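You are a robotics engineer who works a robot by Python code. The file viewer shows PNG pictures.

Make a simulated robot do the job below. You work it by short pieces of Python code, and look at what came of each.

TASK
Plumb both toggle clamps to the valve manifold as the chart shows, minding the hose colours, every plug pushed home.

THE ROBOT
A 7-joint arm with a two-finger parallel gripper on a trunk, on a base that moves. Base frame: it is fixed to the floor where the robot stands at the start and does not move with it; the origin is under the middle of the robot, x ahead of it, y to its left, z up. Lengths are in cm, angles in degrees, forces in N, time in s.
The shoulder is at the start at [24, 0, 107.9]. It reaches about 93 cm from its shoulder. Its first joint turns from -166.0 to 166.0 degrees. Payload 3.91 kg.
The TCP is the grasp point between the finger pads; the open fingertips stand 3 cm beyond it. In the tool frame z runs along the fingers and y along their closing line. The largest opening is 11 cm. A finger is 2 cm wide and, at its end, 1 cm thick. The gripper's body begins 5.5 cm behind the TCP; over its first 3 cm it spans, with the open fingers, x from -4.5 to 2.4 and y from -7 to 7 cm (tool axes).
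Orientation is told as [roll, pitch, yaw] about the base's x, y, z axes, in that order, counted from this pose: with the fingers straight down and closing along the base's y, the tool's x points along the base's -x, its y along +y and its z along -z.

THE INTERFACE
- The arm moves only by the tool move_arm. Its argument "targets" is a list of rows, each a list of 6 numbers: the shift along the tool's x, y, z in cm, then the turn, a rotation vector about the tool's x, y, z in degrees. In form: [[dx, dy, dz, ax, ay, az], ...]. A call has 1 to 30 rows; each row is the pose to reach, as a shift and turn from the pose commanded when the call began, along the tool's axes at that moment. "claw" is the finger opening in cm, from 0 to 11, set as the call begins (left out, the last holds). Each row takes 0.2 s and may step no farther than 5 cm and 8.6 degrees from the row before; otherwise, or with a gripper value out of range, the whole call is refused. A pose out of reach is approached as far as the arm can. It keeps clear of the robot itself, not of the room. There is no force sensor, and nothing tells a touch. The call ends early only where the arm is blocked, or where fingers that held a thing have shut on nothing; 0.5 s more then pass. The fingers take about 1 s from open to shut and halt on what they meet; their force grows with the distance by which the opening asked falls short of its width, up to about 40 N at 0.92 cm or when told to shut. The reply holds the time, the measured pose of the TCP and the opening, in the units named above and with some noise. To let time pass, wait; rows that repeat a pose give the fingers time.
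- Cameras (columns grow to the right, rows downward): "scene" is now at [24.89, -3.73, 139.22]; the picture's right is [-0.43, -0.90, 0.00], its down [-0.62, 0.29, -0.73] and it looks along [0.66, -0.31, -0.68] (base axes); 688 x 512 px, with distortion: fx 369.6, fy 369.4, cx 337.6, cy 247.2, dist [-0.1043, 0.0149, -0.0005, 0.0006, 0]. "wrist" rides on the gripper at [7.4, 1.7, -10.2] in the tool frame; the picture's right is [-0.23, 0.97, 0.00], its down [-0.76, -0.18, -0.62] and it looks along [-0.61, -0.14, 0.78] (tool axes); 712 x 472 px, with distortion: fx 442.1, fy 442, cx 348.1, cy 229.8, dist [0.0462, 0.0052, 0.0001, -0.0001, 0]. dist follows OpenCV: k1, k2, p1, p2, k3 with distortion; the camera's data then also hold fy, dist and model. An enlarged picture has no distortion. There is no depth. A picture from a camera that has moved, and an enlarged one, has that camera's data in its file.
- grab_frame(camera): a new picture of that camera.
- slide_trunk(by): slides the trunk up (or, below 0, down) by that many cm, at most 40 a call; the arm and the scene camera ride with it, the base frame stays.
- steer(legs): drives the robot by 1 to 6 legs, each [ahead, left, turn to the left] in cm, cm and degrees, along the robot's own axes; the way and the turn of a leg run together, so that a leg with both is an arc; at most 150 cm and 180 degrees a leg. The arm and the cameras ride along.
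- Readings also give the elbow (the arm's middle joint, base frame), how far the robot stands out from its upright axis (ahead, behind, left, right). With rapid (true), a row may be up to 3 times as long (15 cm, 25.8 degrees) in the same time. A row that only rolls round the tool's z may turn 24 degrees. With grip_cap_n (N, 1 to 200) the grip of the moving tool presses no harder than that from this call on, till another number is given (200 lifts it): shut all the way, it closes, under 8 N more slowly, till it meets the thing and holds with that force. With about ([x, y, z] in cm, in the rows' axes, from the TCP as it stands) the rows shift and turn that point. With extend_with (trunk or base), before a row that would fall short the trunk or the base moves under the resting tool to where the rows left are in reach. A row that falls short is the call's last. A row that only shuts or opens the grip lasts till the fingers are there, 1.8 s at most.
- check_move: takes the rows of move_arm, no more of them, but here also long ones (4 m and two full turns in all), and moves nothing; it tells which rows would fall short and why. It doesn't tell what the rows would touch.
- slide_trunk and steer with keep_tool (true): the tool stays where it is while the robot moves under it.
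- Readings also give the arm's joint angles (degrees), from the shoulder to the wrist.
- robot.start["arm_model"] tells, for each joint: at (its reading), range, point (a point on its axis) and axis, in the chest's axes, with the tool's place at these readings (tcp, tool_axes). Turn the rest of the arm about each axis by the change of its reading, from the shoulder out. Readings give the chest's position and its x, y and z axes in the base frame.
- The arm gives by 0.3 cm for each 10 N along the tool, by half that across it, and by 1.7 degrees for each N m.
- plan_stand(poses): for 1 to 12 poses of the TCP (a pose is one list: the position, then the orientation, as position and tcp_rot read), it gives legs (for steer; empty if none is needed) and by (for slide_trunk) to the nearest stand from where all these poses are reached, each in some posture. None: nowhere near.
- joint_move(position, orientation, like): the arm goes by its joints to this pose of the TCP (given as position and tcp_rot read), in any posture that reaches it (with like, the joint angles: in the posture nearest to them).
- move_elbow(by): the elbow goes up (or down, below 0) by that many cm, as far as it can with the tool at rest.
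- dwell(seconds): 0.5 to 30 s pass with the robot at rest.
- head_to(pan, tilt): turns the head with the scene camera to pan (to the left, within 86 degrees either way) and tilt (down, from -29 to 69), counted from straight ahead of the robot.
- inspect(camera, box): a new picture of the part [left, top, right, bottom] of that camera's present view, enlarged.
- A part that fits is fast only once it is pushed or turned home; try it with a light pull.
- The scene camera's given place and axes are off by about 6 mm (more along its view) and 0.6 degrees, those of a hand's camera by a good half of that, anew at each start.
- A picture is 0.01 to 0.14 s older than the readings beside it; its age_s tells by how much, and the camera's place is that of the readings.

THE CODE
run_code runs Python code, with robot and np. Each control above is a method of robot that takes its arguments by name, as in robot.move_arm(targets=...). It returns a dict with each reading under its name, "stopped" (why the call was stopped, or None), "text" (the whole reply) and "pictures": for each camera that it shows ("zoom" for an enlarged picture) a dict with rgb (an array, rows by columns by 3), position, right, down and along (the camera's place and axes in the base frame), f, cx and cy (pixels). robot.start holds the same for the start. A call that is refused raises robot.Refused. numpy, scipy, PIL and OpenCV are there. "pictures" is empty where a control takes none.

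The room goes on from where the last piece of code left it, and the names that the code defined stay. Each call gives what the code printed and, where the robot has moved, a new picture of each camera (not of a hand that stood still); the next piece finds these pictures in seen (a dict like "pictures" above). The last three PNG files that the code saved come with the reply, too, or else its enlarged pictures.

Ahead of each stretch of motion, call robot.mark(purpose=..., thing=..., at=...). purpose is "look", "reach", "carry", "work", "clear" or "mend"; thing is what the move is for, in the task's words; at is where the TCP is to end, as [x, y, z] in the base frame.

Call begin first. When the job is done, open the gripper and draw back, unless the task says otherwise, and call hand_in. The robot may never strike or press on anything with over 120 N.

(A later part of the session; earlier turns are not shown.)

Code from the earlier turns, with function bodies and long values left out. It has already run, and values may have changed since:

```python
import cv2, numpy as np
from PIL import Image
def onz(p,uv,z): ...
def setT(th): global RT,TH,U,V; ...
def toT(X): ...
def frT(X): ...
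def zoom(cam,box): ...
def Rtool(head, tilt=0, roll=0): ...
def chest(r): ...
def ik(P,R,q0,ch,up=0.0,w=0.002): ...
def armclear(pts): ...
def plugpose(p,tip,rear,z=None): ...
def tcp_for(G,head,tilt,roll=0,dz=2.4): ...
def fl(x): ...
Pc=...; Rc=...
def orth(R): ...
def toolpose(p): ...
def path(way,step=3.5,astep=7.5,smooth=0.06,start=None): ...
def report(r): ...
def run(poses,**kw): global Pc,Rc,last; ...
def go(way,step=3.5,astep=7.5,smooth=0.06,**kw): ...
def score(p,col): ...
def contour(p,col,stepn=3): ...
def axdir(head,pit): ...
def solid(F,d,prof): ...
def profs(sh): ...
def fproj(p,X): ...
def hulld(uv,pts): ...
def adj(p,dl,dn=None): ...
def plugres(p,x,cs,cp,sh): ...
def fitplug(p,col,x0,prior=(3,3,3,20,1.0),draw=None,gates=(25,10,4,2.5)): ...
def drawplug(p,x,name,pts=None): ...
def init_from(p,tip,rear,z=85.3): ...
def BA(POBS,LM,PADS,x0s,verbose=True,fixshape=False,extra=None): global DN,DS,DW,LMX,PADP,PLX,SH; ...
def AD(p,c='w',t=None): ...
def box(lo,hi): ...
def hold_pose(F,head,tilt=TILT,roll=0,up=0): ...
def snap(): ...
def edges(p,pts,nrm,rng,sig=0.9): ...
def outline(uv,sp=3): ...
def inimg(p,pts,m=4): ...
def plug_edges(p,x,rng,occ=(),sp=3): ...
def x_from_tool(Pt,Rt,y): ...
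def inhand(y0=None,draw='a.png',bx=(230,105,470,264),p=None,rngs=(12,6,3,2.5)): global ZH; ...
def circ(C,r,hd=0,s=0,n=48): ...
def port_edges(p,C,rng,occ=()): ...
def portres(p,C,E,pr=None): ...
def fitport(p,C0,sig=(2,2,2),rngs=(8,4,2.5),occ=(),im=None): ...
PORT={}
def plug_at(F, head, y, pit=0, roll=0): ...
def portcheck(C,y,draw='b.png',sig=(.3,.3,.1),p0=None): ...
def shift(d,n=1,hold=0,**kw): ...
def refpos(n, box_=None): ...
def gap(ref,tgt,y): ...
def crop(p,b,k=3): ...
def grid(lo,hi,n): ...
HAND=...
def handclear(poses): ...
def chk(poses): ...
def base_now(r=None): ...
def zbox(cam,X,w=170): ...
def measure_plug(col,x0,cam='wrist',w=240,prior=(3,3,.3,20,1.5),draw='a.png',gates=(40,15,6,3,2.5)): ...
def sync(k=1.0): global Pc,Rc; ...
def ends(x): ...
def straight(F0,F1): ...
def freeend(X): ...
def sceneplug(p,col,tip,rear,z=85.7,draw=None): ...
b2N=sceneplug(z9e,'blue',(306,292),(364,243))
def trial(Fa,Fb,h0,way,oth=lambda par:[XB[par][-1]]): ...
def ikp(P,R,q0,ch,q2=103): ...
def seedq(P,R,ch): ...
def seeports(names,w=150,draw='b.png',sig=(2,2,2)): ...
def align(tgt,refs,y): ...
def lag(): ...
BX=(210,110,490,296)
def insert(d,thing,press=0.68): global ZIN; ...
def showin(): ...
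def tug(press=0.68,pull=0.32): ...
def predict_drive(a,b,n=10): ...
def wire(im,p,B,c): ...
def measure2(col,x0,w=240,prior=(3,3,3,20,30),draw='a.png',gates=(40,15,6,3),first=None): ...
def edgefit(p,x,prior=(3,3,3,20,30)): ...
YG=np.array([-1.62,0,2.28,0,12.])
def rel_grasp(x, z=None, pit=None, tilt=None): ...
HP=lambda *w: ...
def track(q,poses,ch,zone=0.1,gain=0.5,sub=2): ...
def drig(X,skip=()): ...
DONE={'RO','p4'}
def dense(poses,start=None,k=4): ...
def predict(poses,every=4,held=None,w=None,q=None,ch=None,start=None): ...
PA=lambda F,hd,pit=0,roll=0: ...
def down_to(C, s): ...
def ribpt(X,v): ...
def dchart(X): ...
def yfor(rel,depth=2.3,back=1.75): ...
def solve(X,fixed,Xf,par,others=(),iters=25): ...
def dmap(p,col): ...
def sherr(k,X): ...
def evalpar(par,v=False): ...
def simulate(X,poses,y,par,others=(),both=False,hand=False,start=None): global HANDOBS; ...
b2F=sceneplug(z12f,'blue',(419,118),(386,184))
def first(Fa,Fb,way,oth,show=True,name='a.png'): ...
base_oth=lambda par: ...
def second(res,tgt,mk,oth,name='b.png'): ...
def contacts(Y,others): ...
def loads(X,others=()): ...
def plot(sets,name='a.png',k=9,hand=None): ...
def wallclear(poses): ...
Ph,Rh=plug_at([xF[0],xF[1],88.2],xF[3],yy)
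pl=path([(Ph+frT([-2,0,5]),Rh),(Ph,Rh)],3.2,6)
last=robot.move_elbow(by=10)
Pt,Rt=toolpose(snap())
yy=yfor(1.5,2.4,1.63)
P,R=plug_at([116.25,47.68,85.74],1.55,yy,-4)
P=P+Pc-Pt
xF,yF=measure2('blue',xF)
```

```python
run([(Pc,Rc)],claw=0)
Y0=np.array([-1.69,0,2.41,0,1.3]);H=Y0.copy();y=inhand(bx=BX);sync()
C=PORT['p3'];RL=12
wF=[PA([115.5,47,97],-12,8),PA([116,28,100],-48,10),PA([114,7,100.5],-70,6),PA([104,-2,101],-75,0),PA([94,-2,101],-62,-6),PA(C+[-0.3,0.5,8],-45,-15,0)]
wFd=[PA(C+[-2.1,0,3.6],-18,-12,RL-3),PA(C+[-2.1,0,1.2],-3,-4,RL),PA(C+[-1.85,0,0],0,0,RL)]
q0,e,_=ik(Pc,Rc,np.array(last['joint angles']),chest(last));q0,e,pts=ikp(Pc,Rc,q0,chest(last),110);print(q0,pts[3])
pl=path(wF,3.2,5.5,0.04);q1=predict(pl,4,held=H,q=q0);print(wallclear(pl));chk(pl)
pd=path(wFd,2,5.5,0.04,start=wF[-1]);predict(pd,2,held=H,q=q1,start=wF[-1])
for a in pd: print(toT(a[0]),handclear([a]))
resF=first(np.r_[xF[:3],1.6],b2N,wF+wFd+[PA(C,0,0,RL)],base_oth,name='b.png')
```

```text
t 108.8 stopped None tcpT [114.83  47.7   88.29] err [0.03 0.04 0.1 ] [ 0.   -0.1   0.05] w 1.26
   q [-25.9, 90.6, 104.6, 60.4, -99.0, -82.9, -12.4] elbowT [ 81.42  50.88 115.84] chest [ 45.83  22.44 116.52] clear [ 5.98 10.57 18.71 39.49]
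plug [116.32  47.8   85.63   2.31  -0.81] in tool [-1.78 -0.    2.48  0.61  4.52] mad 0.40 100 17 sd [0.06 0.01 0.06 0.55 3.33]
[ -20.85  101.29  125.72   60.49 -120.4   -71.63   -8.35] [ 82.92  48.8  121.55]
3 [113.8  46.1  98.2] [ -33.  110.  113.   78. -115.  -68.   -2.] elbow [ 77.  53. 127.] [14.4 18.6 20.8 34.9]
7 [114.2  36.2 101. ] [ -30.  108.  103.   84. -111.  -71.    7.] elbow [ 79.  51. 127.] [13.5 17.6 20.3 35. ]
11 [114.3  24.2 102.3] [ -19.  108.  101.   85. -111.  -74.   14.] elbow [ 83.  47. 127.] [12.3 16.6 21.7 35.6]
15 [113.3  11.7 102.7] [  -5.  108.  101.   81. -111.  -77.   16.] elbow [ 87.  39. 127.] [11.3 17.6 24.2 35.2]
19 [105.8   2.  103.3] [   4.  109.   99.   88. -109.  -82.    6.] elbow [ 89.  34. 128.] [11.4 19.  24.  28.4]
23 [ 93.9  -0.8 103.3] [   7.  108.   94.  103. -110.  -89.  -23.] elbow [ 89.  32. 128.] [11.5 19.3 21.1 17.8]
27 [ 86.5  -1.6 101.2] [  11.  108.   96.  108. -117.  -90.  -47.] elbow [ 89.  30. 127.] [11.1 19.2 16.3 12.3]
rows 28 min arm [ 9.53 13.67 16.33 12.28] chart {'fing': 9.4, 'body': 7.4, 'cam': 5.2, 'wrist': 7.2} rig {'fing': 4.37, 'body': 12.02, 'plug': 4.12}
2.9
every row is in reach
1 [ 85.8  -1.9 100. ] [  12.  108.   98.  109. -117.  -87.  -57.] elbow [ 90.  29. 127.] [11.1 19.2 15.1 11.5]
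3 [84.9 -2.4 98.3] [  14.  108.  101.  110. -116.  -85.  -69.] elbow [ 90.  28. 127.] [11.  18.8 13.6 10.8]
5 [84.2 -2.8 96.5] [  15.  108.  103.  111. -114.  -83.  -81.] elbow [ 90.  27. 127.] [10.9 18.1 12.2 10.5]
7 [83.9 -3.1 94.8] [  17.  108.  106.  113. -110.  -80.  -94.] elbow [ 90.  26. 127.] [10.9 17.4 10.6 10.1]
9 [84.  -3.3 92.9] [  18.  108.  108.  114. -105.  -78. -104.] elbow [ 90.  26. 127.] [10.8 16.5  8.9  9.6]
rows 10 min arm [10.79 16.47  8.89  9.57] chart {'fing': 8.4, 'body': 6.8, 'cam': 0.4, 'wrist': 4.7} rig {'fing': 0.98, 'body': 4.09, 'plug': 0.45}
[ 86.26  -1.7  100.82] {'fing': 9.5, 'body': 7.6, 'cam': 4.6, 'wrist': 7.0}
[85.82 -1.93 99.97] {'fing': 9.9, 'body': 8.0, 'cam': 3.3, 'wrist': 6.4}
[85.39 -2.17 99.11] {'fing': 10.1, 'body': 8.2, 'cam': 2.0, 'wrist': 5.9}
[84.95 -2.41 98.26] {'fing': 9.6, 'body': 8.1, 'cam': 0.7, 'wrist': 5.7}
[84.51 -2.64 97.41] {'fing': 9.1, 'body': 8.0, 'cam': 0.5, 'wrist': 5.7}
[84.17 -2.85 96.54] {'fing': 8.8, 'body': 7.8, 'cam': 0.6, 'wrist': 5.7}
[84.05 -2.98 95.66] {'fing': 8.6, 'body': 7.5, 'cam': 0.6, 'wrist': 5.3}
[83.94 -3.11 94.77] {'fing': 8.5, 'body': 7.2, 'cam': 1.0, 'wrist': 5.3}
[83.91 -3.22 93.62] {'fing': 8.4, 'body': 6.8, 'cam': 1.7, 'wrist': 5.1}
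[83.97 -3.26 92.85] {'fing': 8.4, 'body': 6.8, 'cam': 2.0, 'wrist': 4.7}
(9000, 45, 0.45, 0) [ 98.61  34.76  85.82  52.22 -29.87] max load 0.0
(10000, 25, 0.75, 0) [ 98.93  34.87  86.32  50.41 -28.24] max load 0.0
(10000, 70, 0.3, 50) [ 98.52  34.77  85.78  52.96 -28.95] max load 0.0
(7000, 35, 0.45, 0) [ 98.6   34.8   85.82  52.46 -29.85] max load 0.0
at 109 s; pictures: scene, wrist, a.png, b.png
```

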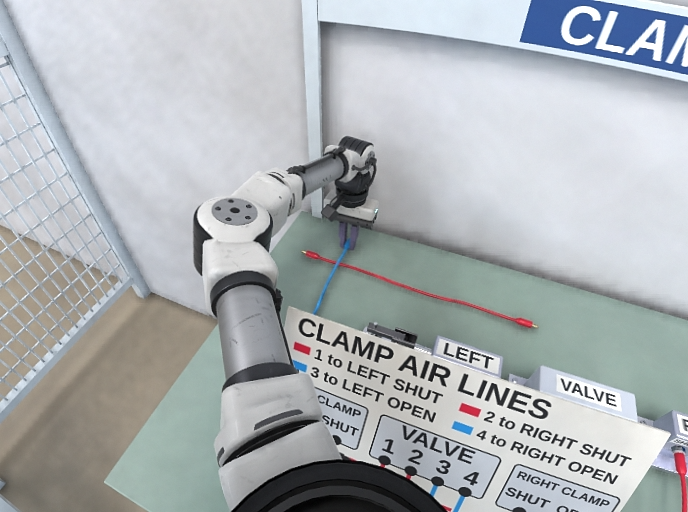

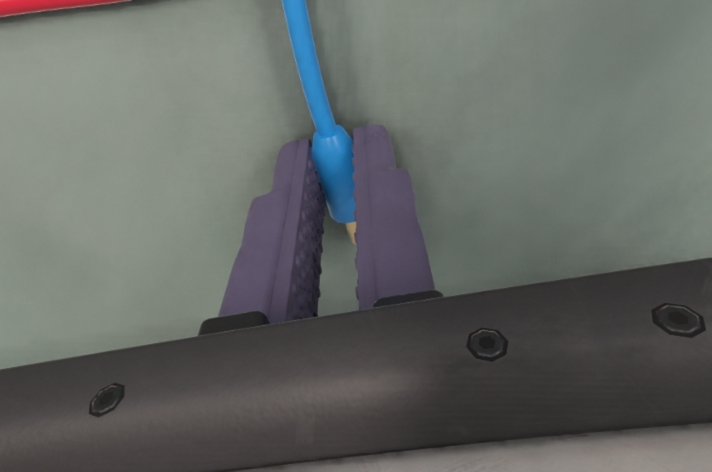

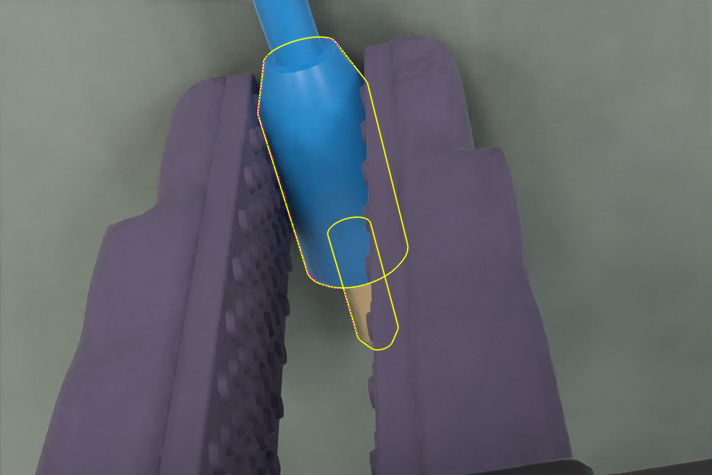

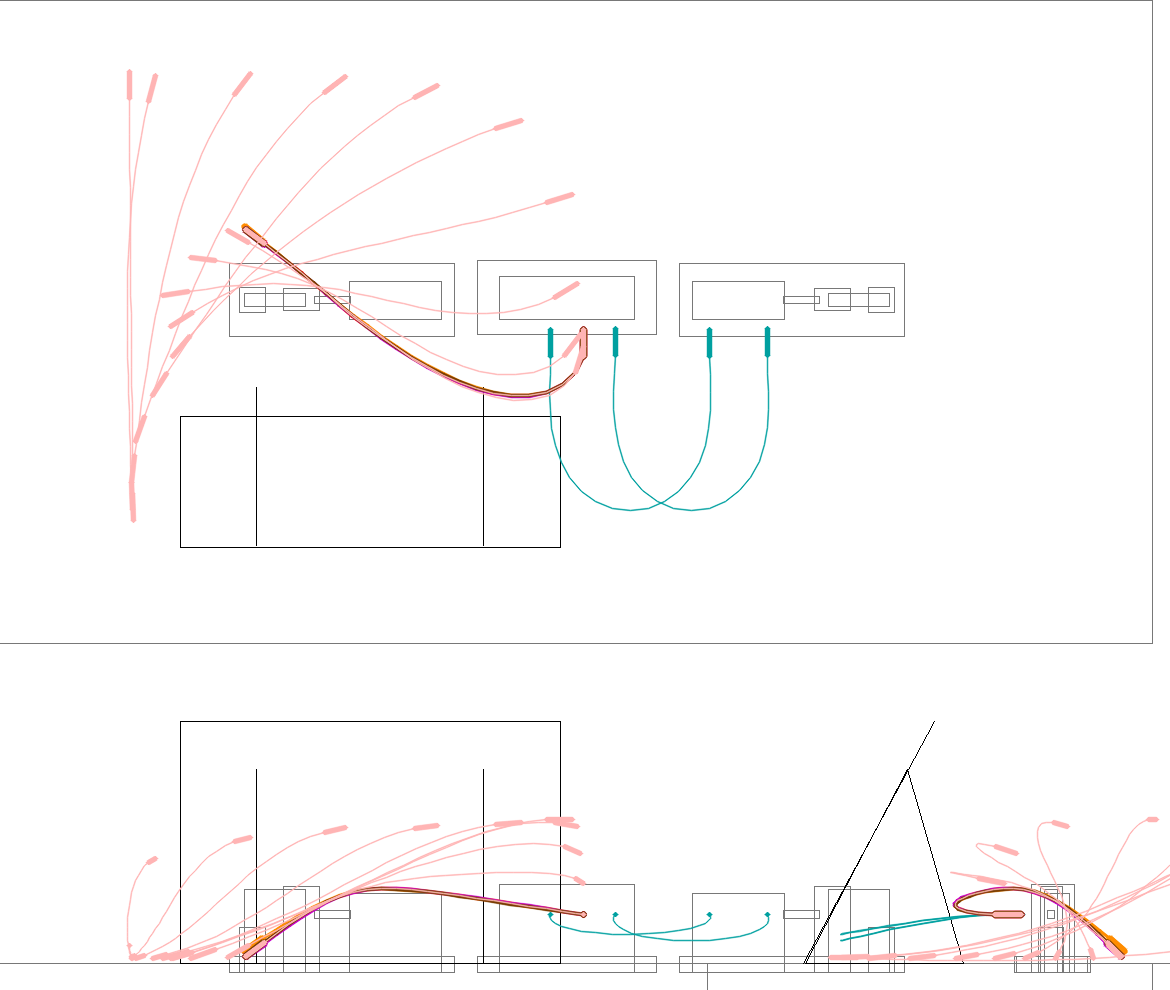

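```python
robot.mark(purpose='carry',thing='blue hose plug to valve port 3',at=fl(wFd[-1][0]))
last=robot.move_elbow(by=5.5);report(last)
wF[-1]=PA(C+[-0.2,-0.3,8],-38,-16,5)
pl=path(wF,3.05,5.5,0.04);predict(pl,6,held=H)
run(pl);sync();y=inhand(bx=BX)
```

```text
t 109.8 stopped None tcpT [114.83  47.7   88.29] err [ 0.03 -0.03  0.01] [ 0.04  0.04 -0.06] w 1.26
   q [-20.3, 102.0, 127.2, 60.3, -122.1, -71.1, -7.8] elbowT [ 83.15  48.21 121.82] chest [ 45.78  22.28 116.25] clear [ 8.68 12.77 19.78 39.47]
5 [113.9  41.6 100.1] [ -33.  109.  106.   82. -112.  -70.    2.] elbow [ 77.  52. 127.] [14.1 18.1 20.3 34.5]
11 [114.3  24.6 102.3] [ -20.  108.  101.   85. -111.  -74.   14.] elbow [ 83.  47. 127.] [12.1 16.3 21.5 35.6]
17 [111.2   7.2 102.9] [  -0.  108.  101.   82. -110.  -79.   14.] elbow [ 88.  36. 127.] [11.1 18.1 24.3 33.4]
23 [ 95.9  -0.8 103.5] [   6.  109.   94.  101. -110.  -88.  -18.] elbow [ 89.  32. 127.] [11.3 19.1 21.9 19.5]
29 [ 86.4  -2.7 101.3] [  14.  108.   97.  106. -117.  -92.  -56.] elbow [ 90.  28. 127.] [10.9 19.  16.3 12.7]
rows 30 min arm [ 9.34 13.41 16.32 12.71] chart {'fing': 10.4, 'body': 8.6, 'cam': 4.2, 'wrist': 7.6} rig {'fing': 4.55, 'body': 11.72, 'plug': 4.07}
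t 116.2 stopped None tcpT [ 86.4   -2.64 101.28] err [0.01 0.05 0.03] [ 0.15  0.1  -0.27] w 1.26
   q [14.6, 109.7, 98.8, 105.6, -118.7, -90.8, -55.3] elbowT [ 89.1   27.33 128.16] chest [ 45.79  22.29 116.25] clear [11.46 19.65 16.34 12.74]
plug [ 87.27  -3.18  98.36 -35.9   -9.65] in tool [-1.85  0.    2.56  1.48  7.54] mad 0.45 103 16 sd [0.06 0.01 0.06 0.61 3.59]
at 117 s; pictures: scene, wrist, a.png
```

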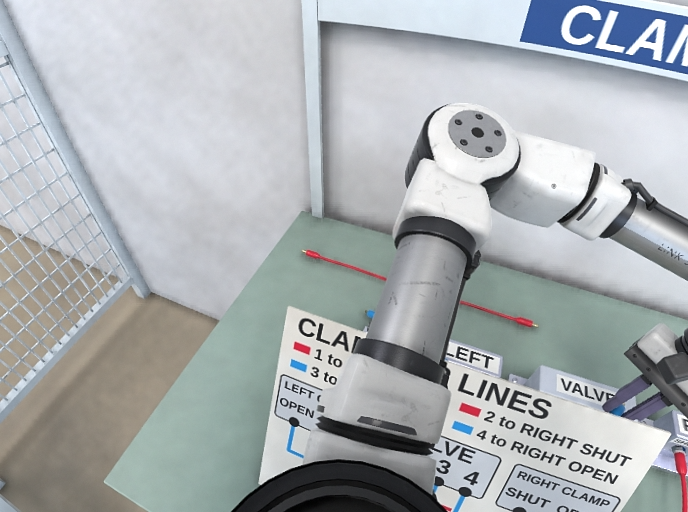

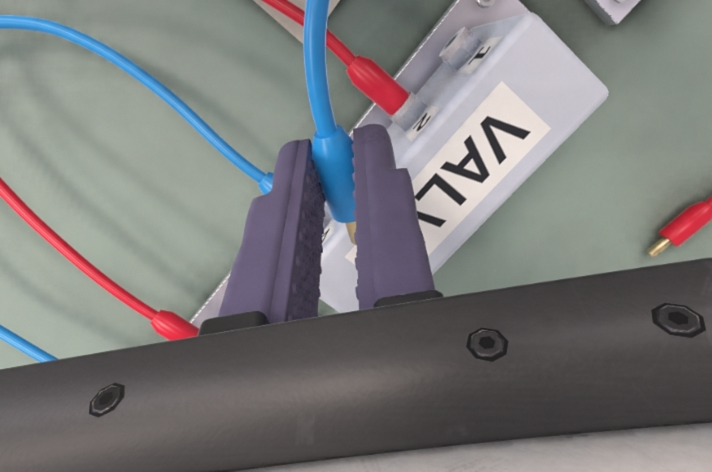

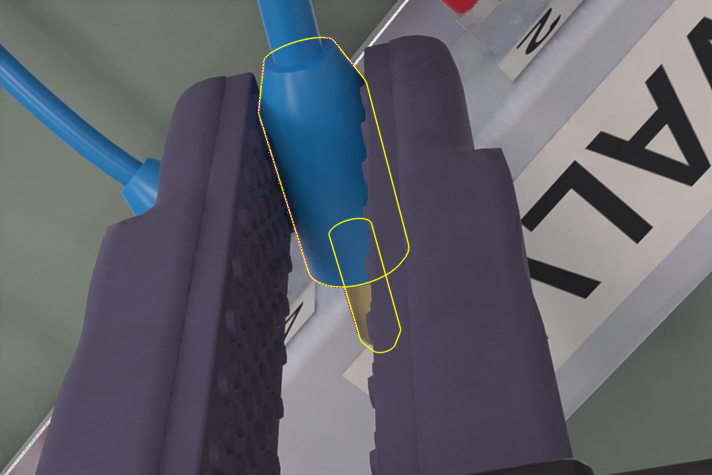

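```python
print('N',toT(onz(AD(seen['scene'],'s'),(369,314),86)))
H=np.array([-1.70,0,2.42,0.7,1.8]);RL=13
wFd=[PA(C+[-1.3,-1.3,6],-14,-17,RL),PA(C+[-2.1,-0.7,3.3],-5,-10,RL+1),PA(C+[-2.1,-0.2,1.2],-1,-3,RL),PA(C+[-1.85,0,0],0,0,RL)]
pd=path(wFd,2,5.5,0.04);predict(pd,3,held=H)
for a in dense(pd,k=1): print(toT(a[0]),handclear([a]))
```

```text
N [97.72 36.74 86.  ]
2 [ 85.8  -3.6 100.3] [  17.  108.  100.  104. -119.  -92.  -68.] elbow [ 90.  26. 127.] [10.8 19.  16.  13.1]
5 [84.9 -4.3 98.4] [  19.  108.  103.  103. -120.  -89.  -83.] elbow [ 90.  25. 127.] [10.7 18.8 15.  13. ]
8 [83.9 -3.4 93.8] [  18.  108.  107.  113. -108.  -80. -101.] elbow [ 90.  25. 127.] [10.7 16.8  9.9 10.2]
9 [84.  -3.3 92.9] [  19.  108.  108.  114. -105.  -79. -103.] elbow [ 90.  25. 126.] [10.5 16.3  9.1  9.9]
rows 10 min arm [10.54 16.35  9.06  9.9 ] chart {'fing': 8.4, 'body': 6.8, 'cam': 2.2, 'wrist': 5.0} rig {'fing': 0.99, 'body': 4.02, 'plug': 0.45}
[ 86.23  -2.88 101.1 ] {'fing': 10.6, 'body': 8.9, 'cam': 3.9, 'wrist': 7.6}
[ 86.    -3.23 100.68] {'fing': 11.0, 'body': 9.2, 'cam': 3.4, 'wrist': 7.8}
[ 85.77  -3.58 100.26] {'fing': 11.2, 'body': 9.4, 'cam': 3.3, 'wrist': 7.9}
[85.53 -3.94 99.84] {'fing': 11.0, 'body': 9.5, 'cam': 3.5, 'wrist': 8.3}
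[85.29 -4.28 99.41] {'fing': 10.8, 'body': 9.3, 'cam': 3.5, 'wrist': 8.3}
[84.88 -4.32 98.41] {'fing': 10.4, 'body': 8.6, 'cam': 3.0, 'wrist': 7.7}
[84.35 -4.08 96.99] {'fing': 9.7, 'body': 7.6, 'cam': 2.7, 'wrist': 6.9}
[84.01 -3.77 95.46] {'fing': 9.1, 'body': 7.0, 'cam': 2.5, 'wrist': 6.3}
[83.9  -3.43 93.77] {'fing': 8.6, 'body': 6.8, 'cam': 2.2, 'wrist': 5.4}
[83.97 -3.29 92.87] {'fing': 8.4, 'body': 6.9, 'cam': 2.2, 'wrist': 5.0}
at 117 s; pictures: none, as the robot has not moved
```

```python
run(pd)
y=inhand(bx=BX,draw='b.png');Cn,tip=portcheck(C,H,draw='a.png',sig=(.3,.3,.03))
for n,col in (('p4','blue'),('p2','red')):
    z=zbox('wrist',PORT[n]-[1.3,0,0],220);x=fitplug(AD(z),col,np.r_[PORT[n],0,0],prior=(1,1,1,2,1),gates=(15,6,3))[0];x=edgefit(AD(z),x,(1,1,1,2,.5));print(n,x,x[:3]-PORT[n])
drawplug(AD(z),x,'c.png');
```

```text
t 119.1 stopped None tcpT [83.81 -3.32 92.94] err [-0.16 -0.04  0.07] [-0.4   0.35  0.21] w 1.26
   q [19.0, 109.4, 109.3, 113.9, -106.4, -77.0, -102.3] elbowT [ 89.67  25.14 127.24] chest [ 45.86  22.39 116.38] clear [11.1  16.7   9.12  9.86]
plug [85.65 -2.54 90.32 -0.56  6.11] in tool [-1.87 -0.    2.57  1.5   8.03] mad 0.27 102 16 sd [0.05 0.01 0.05 0.57 3.35]
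port [87.5  -2.66 90.46] mad 0.37 [0, 37] tip [86.89 -2.57 90.47] port-tip [ 0.61 -0.09 -0.01] port-front [ 2.01 -0.09 -0.01] camTCP-cmd [-0.1   0.19  0.02]
p4 [87.38 -6.19 90.69 -0.08  1.01] [-0.07  0.16  0.23]
p2 [87.63  1.02 90.38 -0.46  2.7 ] [ 0.18  0.17 -0.08]
at 123 s; pictures: scene, wrist, b.png, a.png, c.png
```

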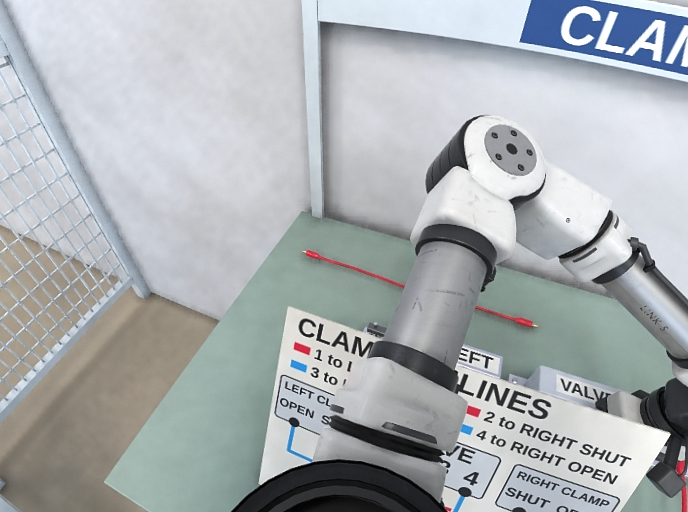

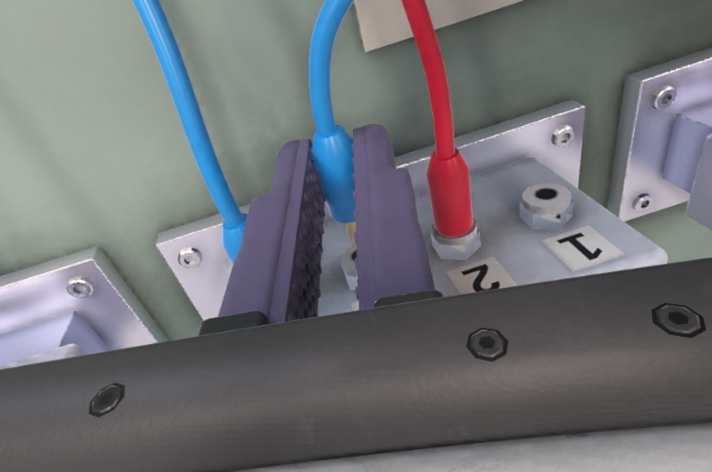

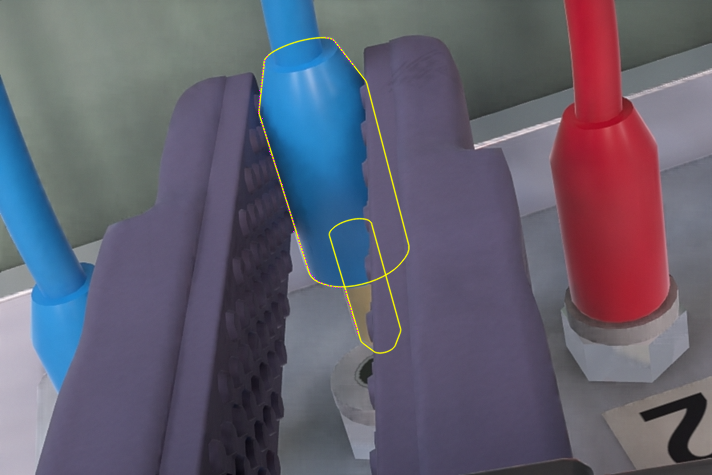

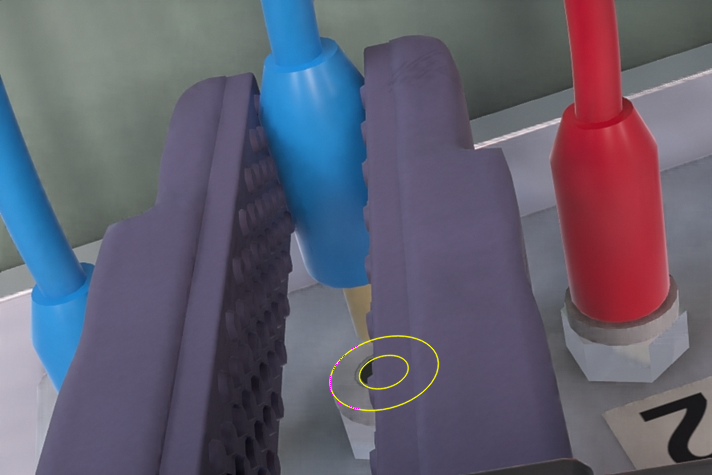

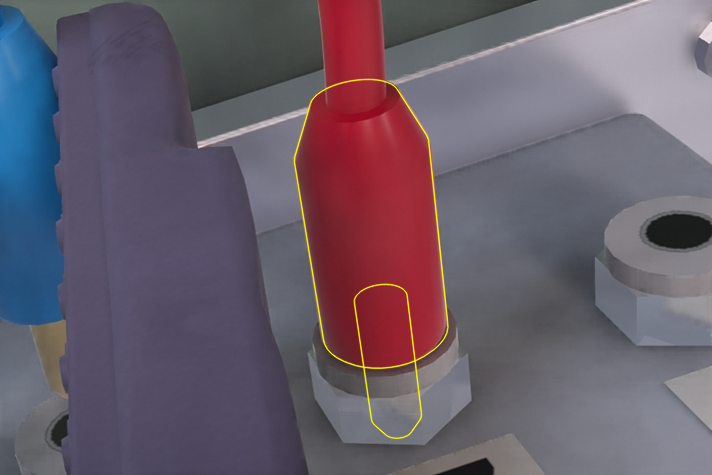

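```python
d1,d2=align('p3',['p1'],H)
d=(d1+d2)/2;print(d);assert np.abs(d[1:]).max()<0.2
insert(d,'blue hose plug into valve port 3')
```

```text
p1 [87.51  4.57 90.5 ] mad 0.27 [79, 283]
plug [85.64 -2.54 90.33 -0.56  5.49] in tool [-1.86 -0.    2.57  1.36  7.43] mad 0.26 103 16 sd [0.05 0.01 0.05 0.55 3.23]
port [87.47 -2.66 90.49] mad 0.40 [0, 36] tip [86.89 -2.57 90.48] port-tip [ 0.59 -0.09  0.02] port-front [ 1.99 -0.09  0.02] camTCP-cmd [-0.1   0.19  0.03]
refs: port-tip [ 0.63 -0.05  0.02]
[ 0.61 -0.07  0.02]
t 130.5 stopped None tcpT [84.9  -3.25 92.94] err [-0.32  0.11  0.05] [-0.21  0.15 -0.1 ] w 1.26
   q [19.0, 109.1, 109.4, 112.3, -106.3, -77.7, -100.8] elbowT [ 89.58  24.85 127.21] chest [ 45.81  22.39 116.39] clear [11.03 16.89  9.88 10.64]
lag half [-0.19  0.   -0.01]
t 131.7 stopped None tcpT [85.92 -3.33 92.93] err [-0.74  0.03  0.04] [-0.1   0.75  0.1 ] w 1.26
   q [18.6, 108.4, 109.3, 110.5, -106.7, -78.4, -98.7] elbowT [ 89.75  25.29 126.96] chest [ 45.65  22.48 116.49] clear [10.94 17.06 10.72 11.38]
lag home [-0.67 -0.13  0.04]
at 132 s; pictures: scene, wrist, b.png, a.png
```

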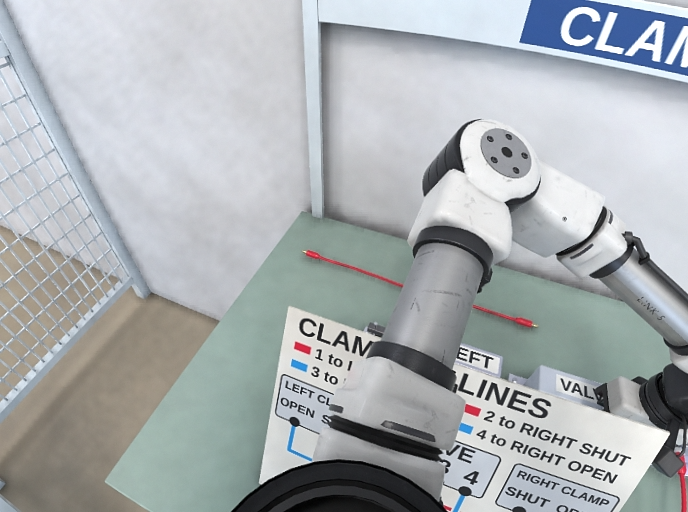

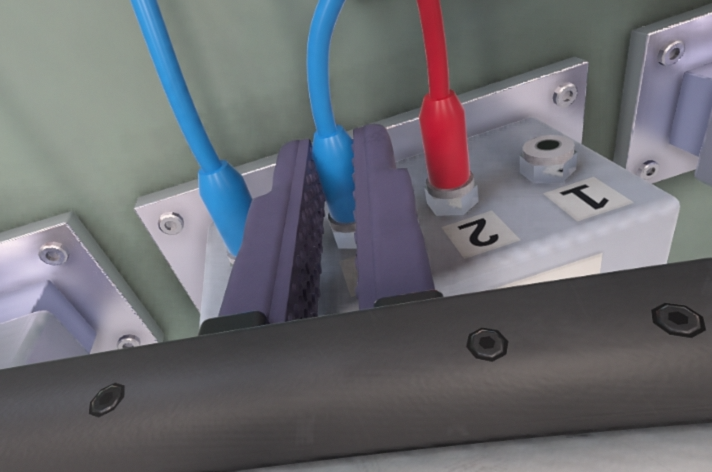

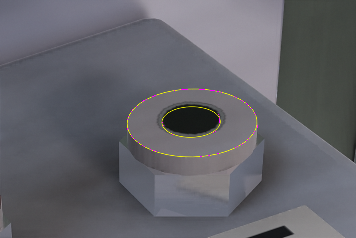

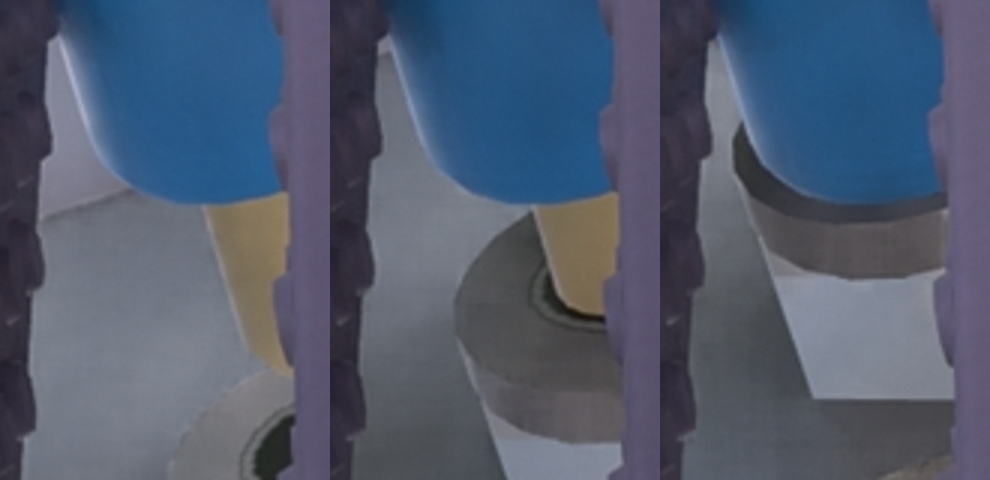

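```python
tug(pull=0.32)
```

```text
t 132.6 stopped None tcpT [85.87 -3.33 92.89] err [0.21 0.03 0.  ] [-0.21 -0.35  0.1 ] w 1.26
   q [18.7, 108.7, 109.2, 111.4, -105.6, -78.2, -100.1] elbowT [ 89.63  25.38 127.02] chest [ 45.9   22.33 116.36] clear [10.81 17.04 10.48 11.25]
lag pull [ 0.2   0.05 -0.01]
at 133 s; pictures: scene, wrist, a.png
```

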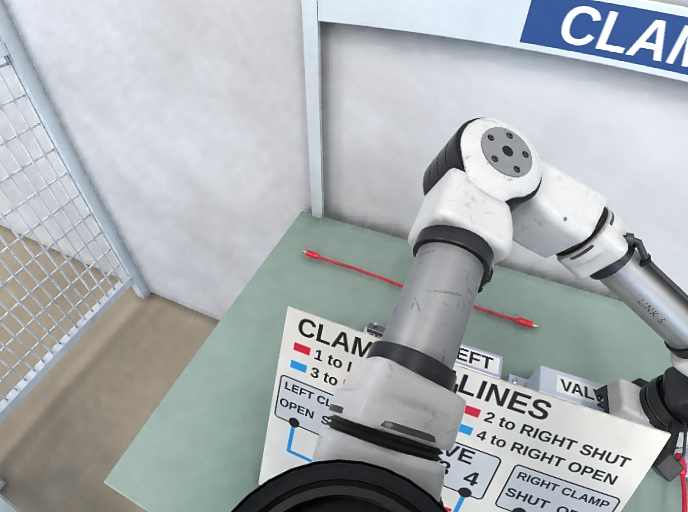

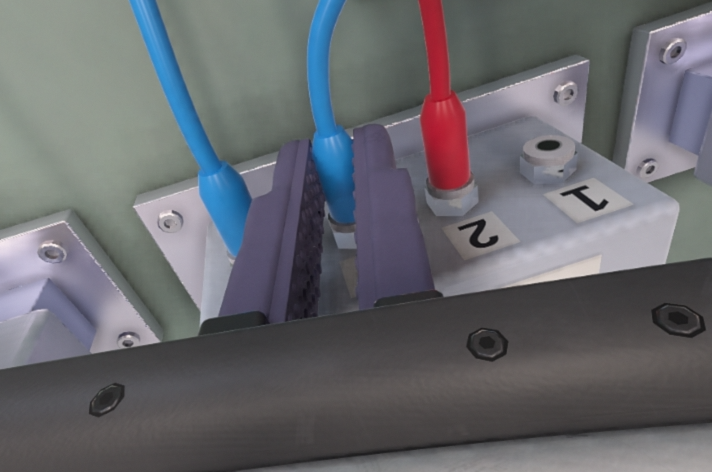

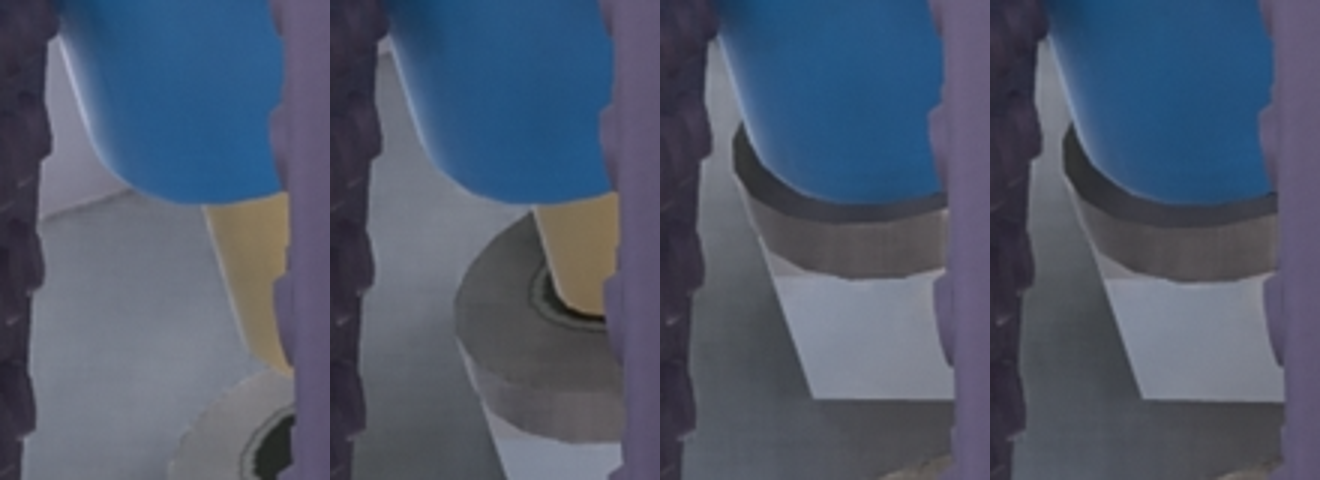

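```python
DONE.add('p3')
robot.mark(purpose='clear',thing='blue hose plug in valve port 3',at=fl(Pc-Rc[:,2]*7))
run([(Pc+U*0.3,Rc)],claw=2.4)
Image.fromarray(zoom('wrist',BX)['rgb']).save('a.png');sync()
xN=np.array([97.8,34.3,85.9,51,-32.]);Pg,Rg=plug_at(xN[:3],xN[3],YG,xN[4]);Ph,Rh=plug_at(xN[:3]+[2,2.5,8],xN[3],YG,-26)
pl=path([PA(C+[0,-0.9,4],0,-7,RL),PA(C+[4,1,10],5,-14,6),(Ph+frT([-2,-9,6]),Rtool(42,32)),(Ph,Rh)],3.4,6,0.04);predict(pl,4);chk(pl)
```

```text
t 133.3 stopped None tcpT [85.88 -3.36 92.88] err [-0.08  0.   -0.01] [-0.    0.25 -0.  ] w 2.46
   q [18.7, 108.5, 109.2, 110.9, -106.2, -78.6, -99.4] elbowT [ 89.97  24.96 126.76] chest [ 45.74  22.44 116.42] clear [10.85 16.99 10.55 11.28]
3 [ 90.3  -1.4 102.6] [   7.  108.   96.  102. -122.  -87.  -88.] elbow [ 89.  32. 127.] [11.1 18.9 20.9 16.8]
7 [ 93.8  11.2 103. ] [ -16.  105.   93.  107. -126.  -86.  -86.] elbow [ 84.  45. 126.] [11.3 15.7 19.4 21.3]
11 [ 96.9  24.  102.8] [ -33.  102.   94.  103. -130.  -88.  -81.] elbow [ 78.  53. 124.] [12.3 15.2 16.3 24.6]
15 [99.6 35.6 97.6] [ -41.   95.   99.   90. -131.  -92.  -73.] elbow [ 74.  57. 119.] [12.9 15.7 16.5 27.3]
16 [99.9 36.9 96.7] [ -42.   94.   99.   88. -131.  -92.  -71.] elbow [ 74.  57. 118.] [12.9 15.8 16.8 27.7]
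rows 17 min arm [10.79 15.09 11.93 11.92] chart {'fing': 9.4, 'body': 8.3, 'cam': 3.1, 'wrist': 6.7} rig {'fing': 0.36, 'body': 3.86}
every row is in reach
at 133 s; pictures: scene, wrist, a.png
```

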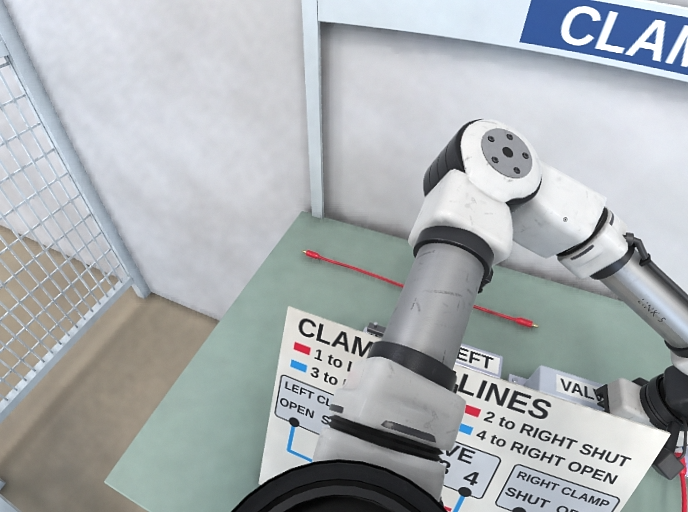

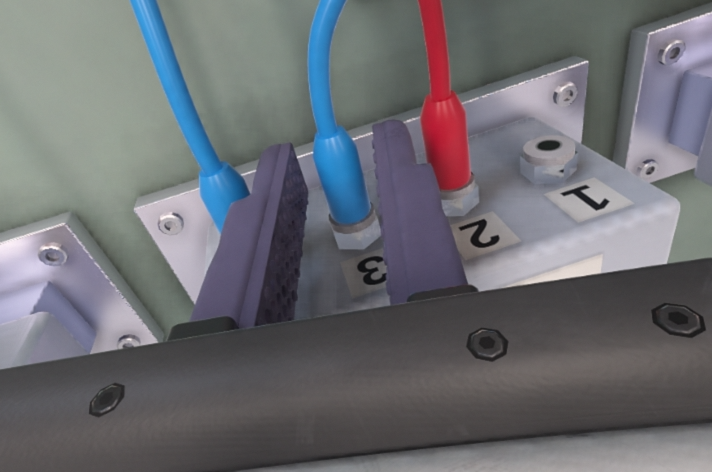

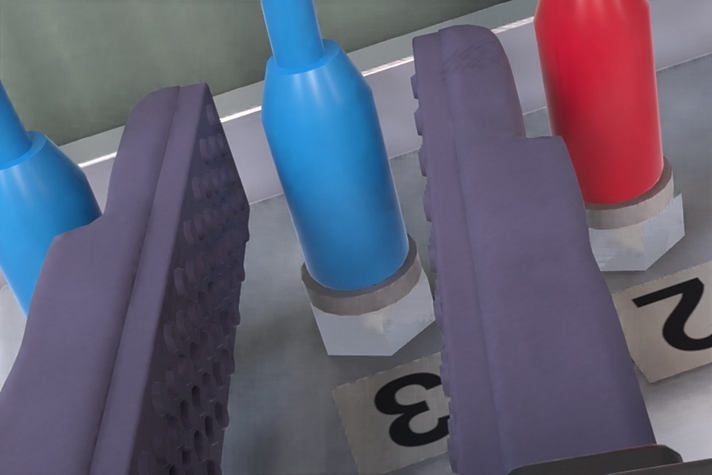

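```python
robot.mark(purpose='reach',thing='blue hose plug for LEFT OPEN',at=fl(Pg))
run(pl)
z18=zbox('wrist',xN[:3],400);Image.fromarray(z18['rgb']).save('a.png')
z18s=zoom('scene',[320,270,450,367]);Image.fromarray(z18s['rgb']).save('b.png')
```

```text
t 137.7 stopped None tcpT [99.72 36.99 96.56] err [-0.16  0.09 -0.13] [-0.25  0.    0.32] w 2.46
   q [-42.3, 91.9, 98.3, 87.9, -128.8, -93.2, -72.1] elbowT [ 73.4   57.42 117.64] chest [ 45.79  22.29 116.88] clear [12.8  15.59 16.55 27.64]
at 138 s; pictures: scene, wrist, a.png, b.png
```

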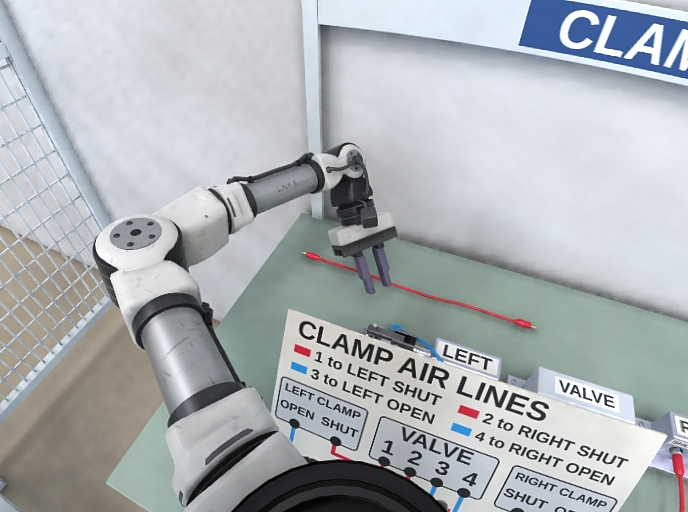

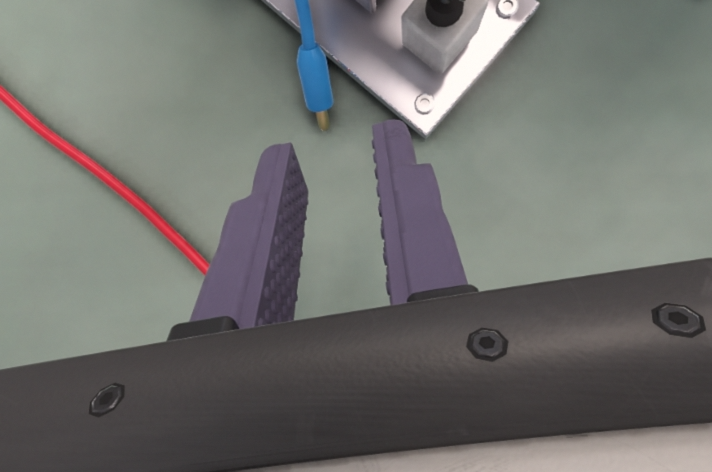

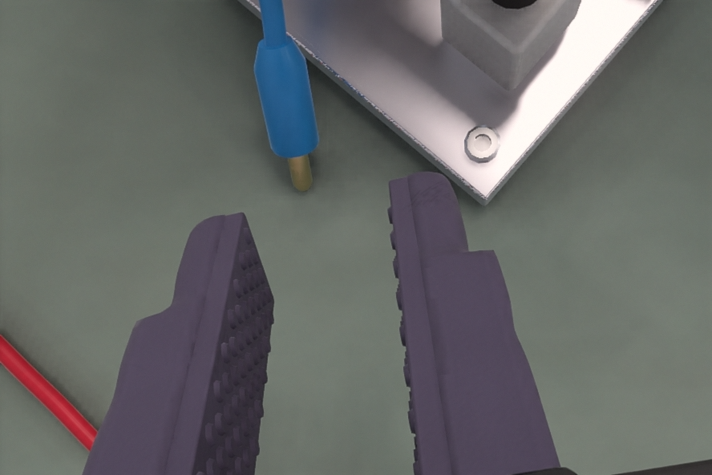

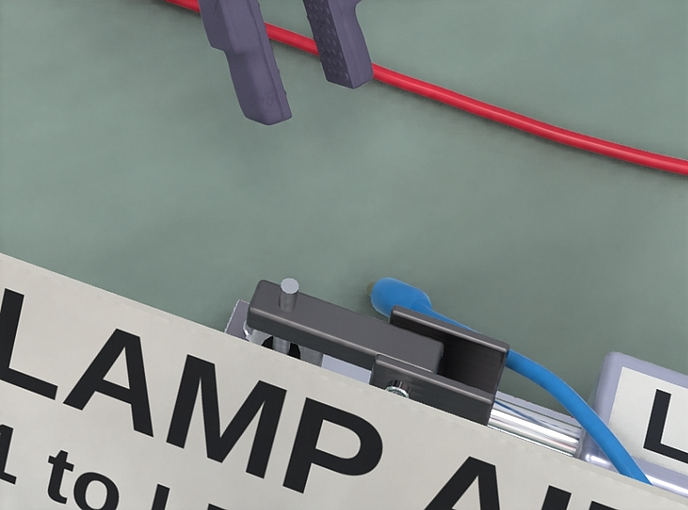

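```python
F=toT(onz(AD(z18),(296,145),85.9));xN,_=measure2('blue',np.r_[F,50,-33],w=200)
xs=edgefit(AD(z18s,'s'),xN,(.3,.3,.3,3,3));print('scene',xs)
Pt,Rt=toolpose(snap());off=Pc-Pt
for rel,depth in ((12,2.45),(10,2.45)):
    yy=yfor(rel,depth,1.63);P,R=plug_at(xN[:3],xN[3],yy,xN[4]+0.7);P=P+off
    pl=path([(P-R[:,2]*3,R),(P,R)],2.4,5);predict(pl,2,w=3.0);print(min(toT(v@R.T+P)[:,2].min() for v in HAND.values()))
chk(pl)
```

```text
colour [ 96.98  31.24  85.89  43.95 -43.47] edge [ 97.    31.34  86.21  43.31 -45.21] mad 0.16 
   in tool [-1.6  -1.47 11.89 -5.52 -7.2 ] camTCP-cmd [-0.2   0.13 -0.16]
scene [ 96.95  31.29  86.17  43.26 -44.83]
1 [99.8 35.8 94.7] [ -39.   89.  100.   84. -131.  -96.  -69.] elbow [ 75.  56. 116.] [11.  14.3 16.2 29.2]
3 [99.7 34.4 92.1] [ -35.   87.  105.   77. -137.  -99.  -63.] elbow [ 77.  55. 114.] [ 8.7 12.6 16.4 30.5]
5 [98.5 32.4 89.4] [ -33.   84.  107.   77. -138.  -99.  -61.] elbow [ 78.  54. 112.] [ 7.5 11.7 16.3 28.6]
6 [97.8 31.8 88.9] [ -34.   83.  108.   78. -138.  -98.  -62.] elbow [ 78.  54. 112.] [ 7.6 11.9 16.1 27.7]
rows 7 min arm [ 7.46 11.63 16.06 27.71] chart {'fing': 12.7, 'body': 17.6, 'cam': 19.0, 'wrist': 22.6} rig {'fing': 0.58, 'body': 5.9}
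86.37575958786125
1 [99.8 35.5 94.3] [ -39.   89.  100.   83. -131.  -96.  -68.] elbow [ 75.  56. 115.] [10.7 14.1 16.2 29.4]
3 [99.6 33.7 91.1] [ -33.   86.  106.   76. -137.  -99.  -61.] elbow [ 78.  54. 114.] [ 8.  12.1 16.4 30.1]
5 [97.8 31.8 88.9] [ -34.   84.  108.   80. -137.  -96.  -62.] elbow [ 77.  54. 112.] [ 7.9 12.  15.8 27.6]
rows 6 min arm [ 7.82 11.93 15.83 27.57] chart {'fing': 12.7, 'body': 17.4, 'cam': 19.0, 'wrist': 22.7} rig {'fing': 0.58, 'body': 5.71}
86.37970064379157
every row is in reach
at 138 s; pictures: scene, wrist, a.png
```

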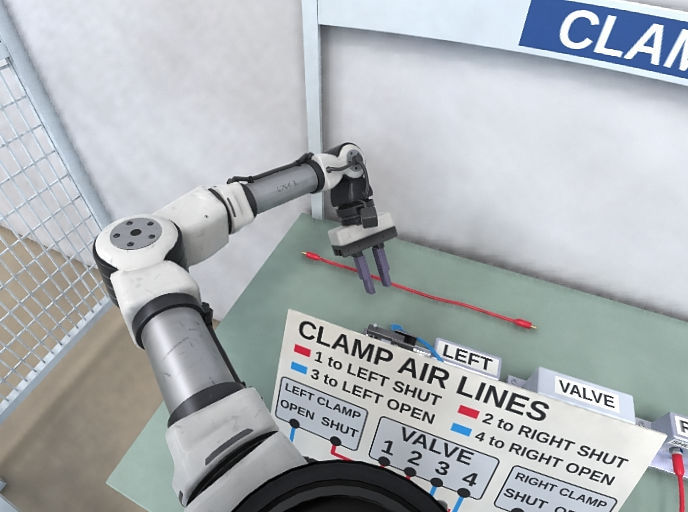

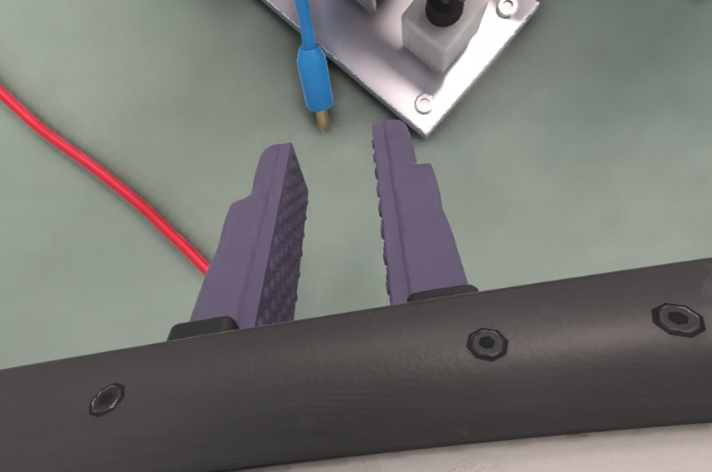

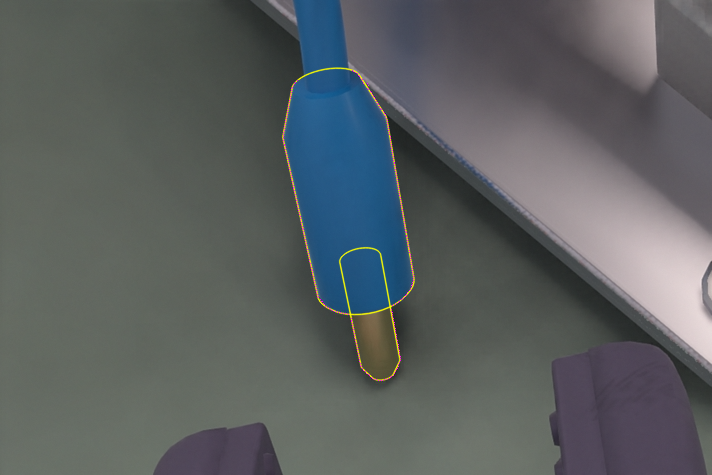

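```python
last=robot.move_elbow(by=6);report(last)
yy=yfor(12,2.45,1.63);P,R=plug_at([96.98,31.32,86.16],43.3,yy,-44.6);P=P+off
pl=path([(P-R[:,2]*3,R),(P,R)],2.2,5);predict(pl,3,w=3.0)
run(pl,claw=3.0)
xN,yN=measure2('blue',xN)
```

```text
t 138.5 stopped None tcpT [99.71 36.97 96.92] err [-0.17  0.07  0.23] [-0.21  0.06  0.26] w 2.46
   q [-40.1, 101.4, 108.3, 87.9, -139.0, -86.5, -65.6] elbowT [ 74.26  56.16 123.01] chest [ 45.77  22.28 116.88] clear [14.13 16.92 17.66 27.6 ]
2 [99.8 35.1 93.3] [ -36.   91.  106.   80. -137.  -96.  -64.] elbow [ 76.  55. 116.] [10.  13.7 16.4 30.4]
5 [98.4 32.4 89.3] [ -33.   84.  107.   77. -138.  -99.  -61.] elbow [ 78.  54. 112.] [ 7.4 11.7 16.2 28.5]
6 [97.8 31.8 88.8] [ -34.   83.  108.   78. -138.  -98.  -62.] elbow [ 78.  54. 112.] [ 7.6 11.8 16.1 27.7]
rows 7 min arm [ 7.38 11.53 16.06 27.68] chart {'fing': 12.7, 'body': 17.6, 'cam': 19.0, 'wrist': 22.6} rig {'fing': 0.53, 'body': 5.88}
t 141.0 stopped None tcpT [97.76 31.79 88.56] err [-0.07 -0.01 -0.25] [-0.09 -0.22  0.13] w 3.05
   q [-32.0, 87.7, 113.3, 78.4, -142.9, -94.4, -57.9] elbowT [ 78.6   53.6  114.02] chest [ 45.79  22.29 116.88] clear [ 7.71 11.73 15.97 27.56]
colour [ 97.04  31.18  86.2   43.82 -43.22] edge [ 97.06  31.22  86.31  43.57 -44.51] mad 0.17 
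   in tool [-1.67  0.15  2.14  0.23 11.95] camTCP-cmd [-0.04 -0.08  0.07]
at 141 s; pictures: scene, wrist, a.png
```

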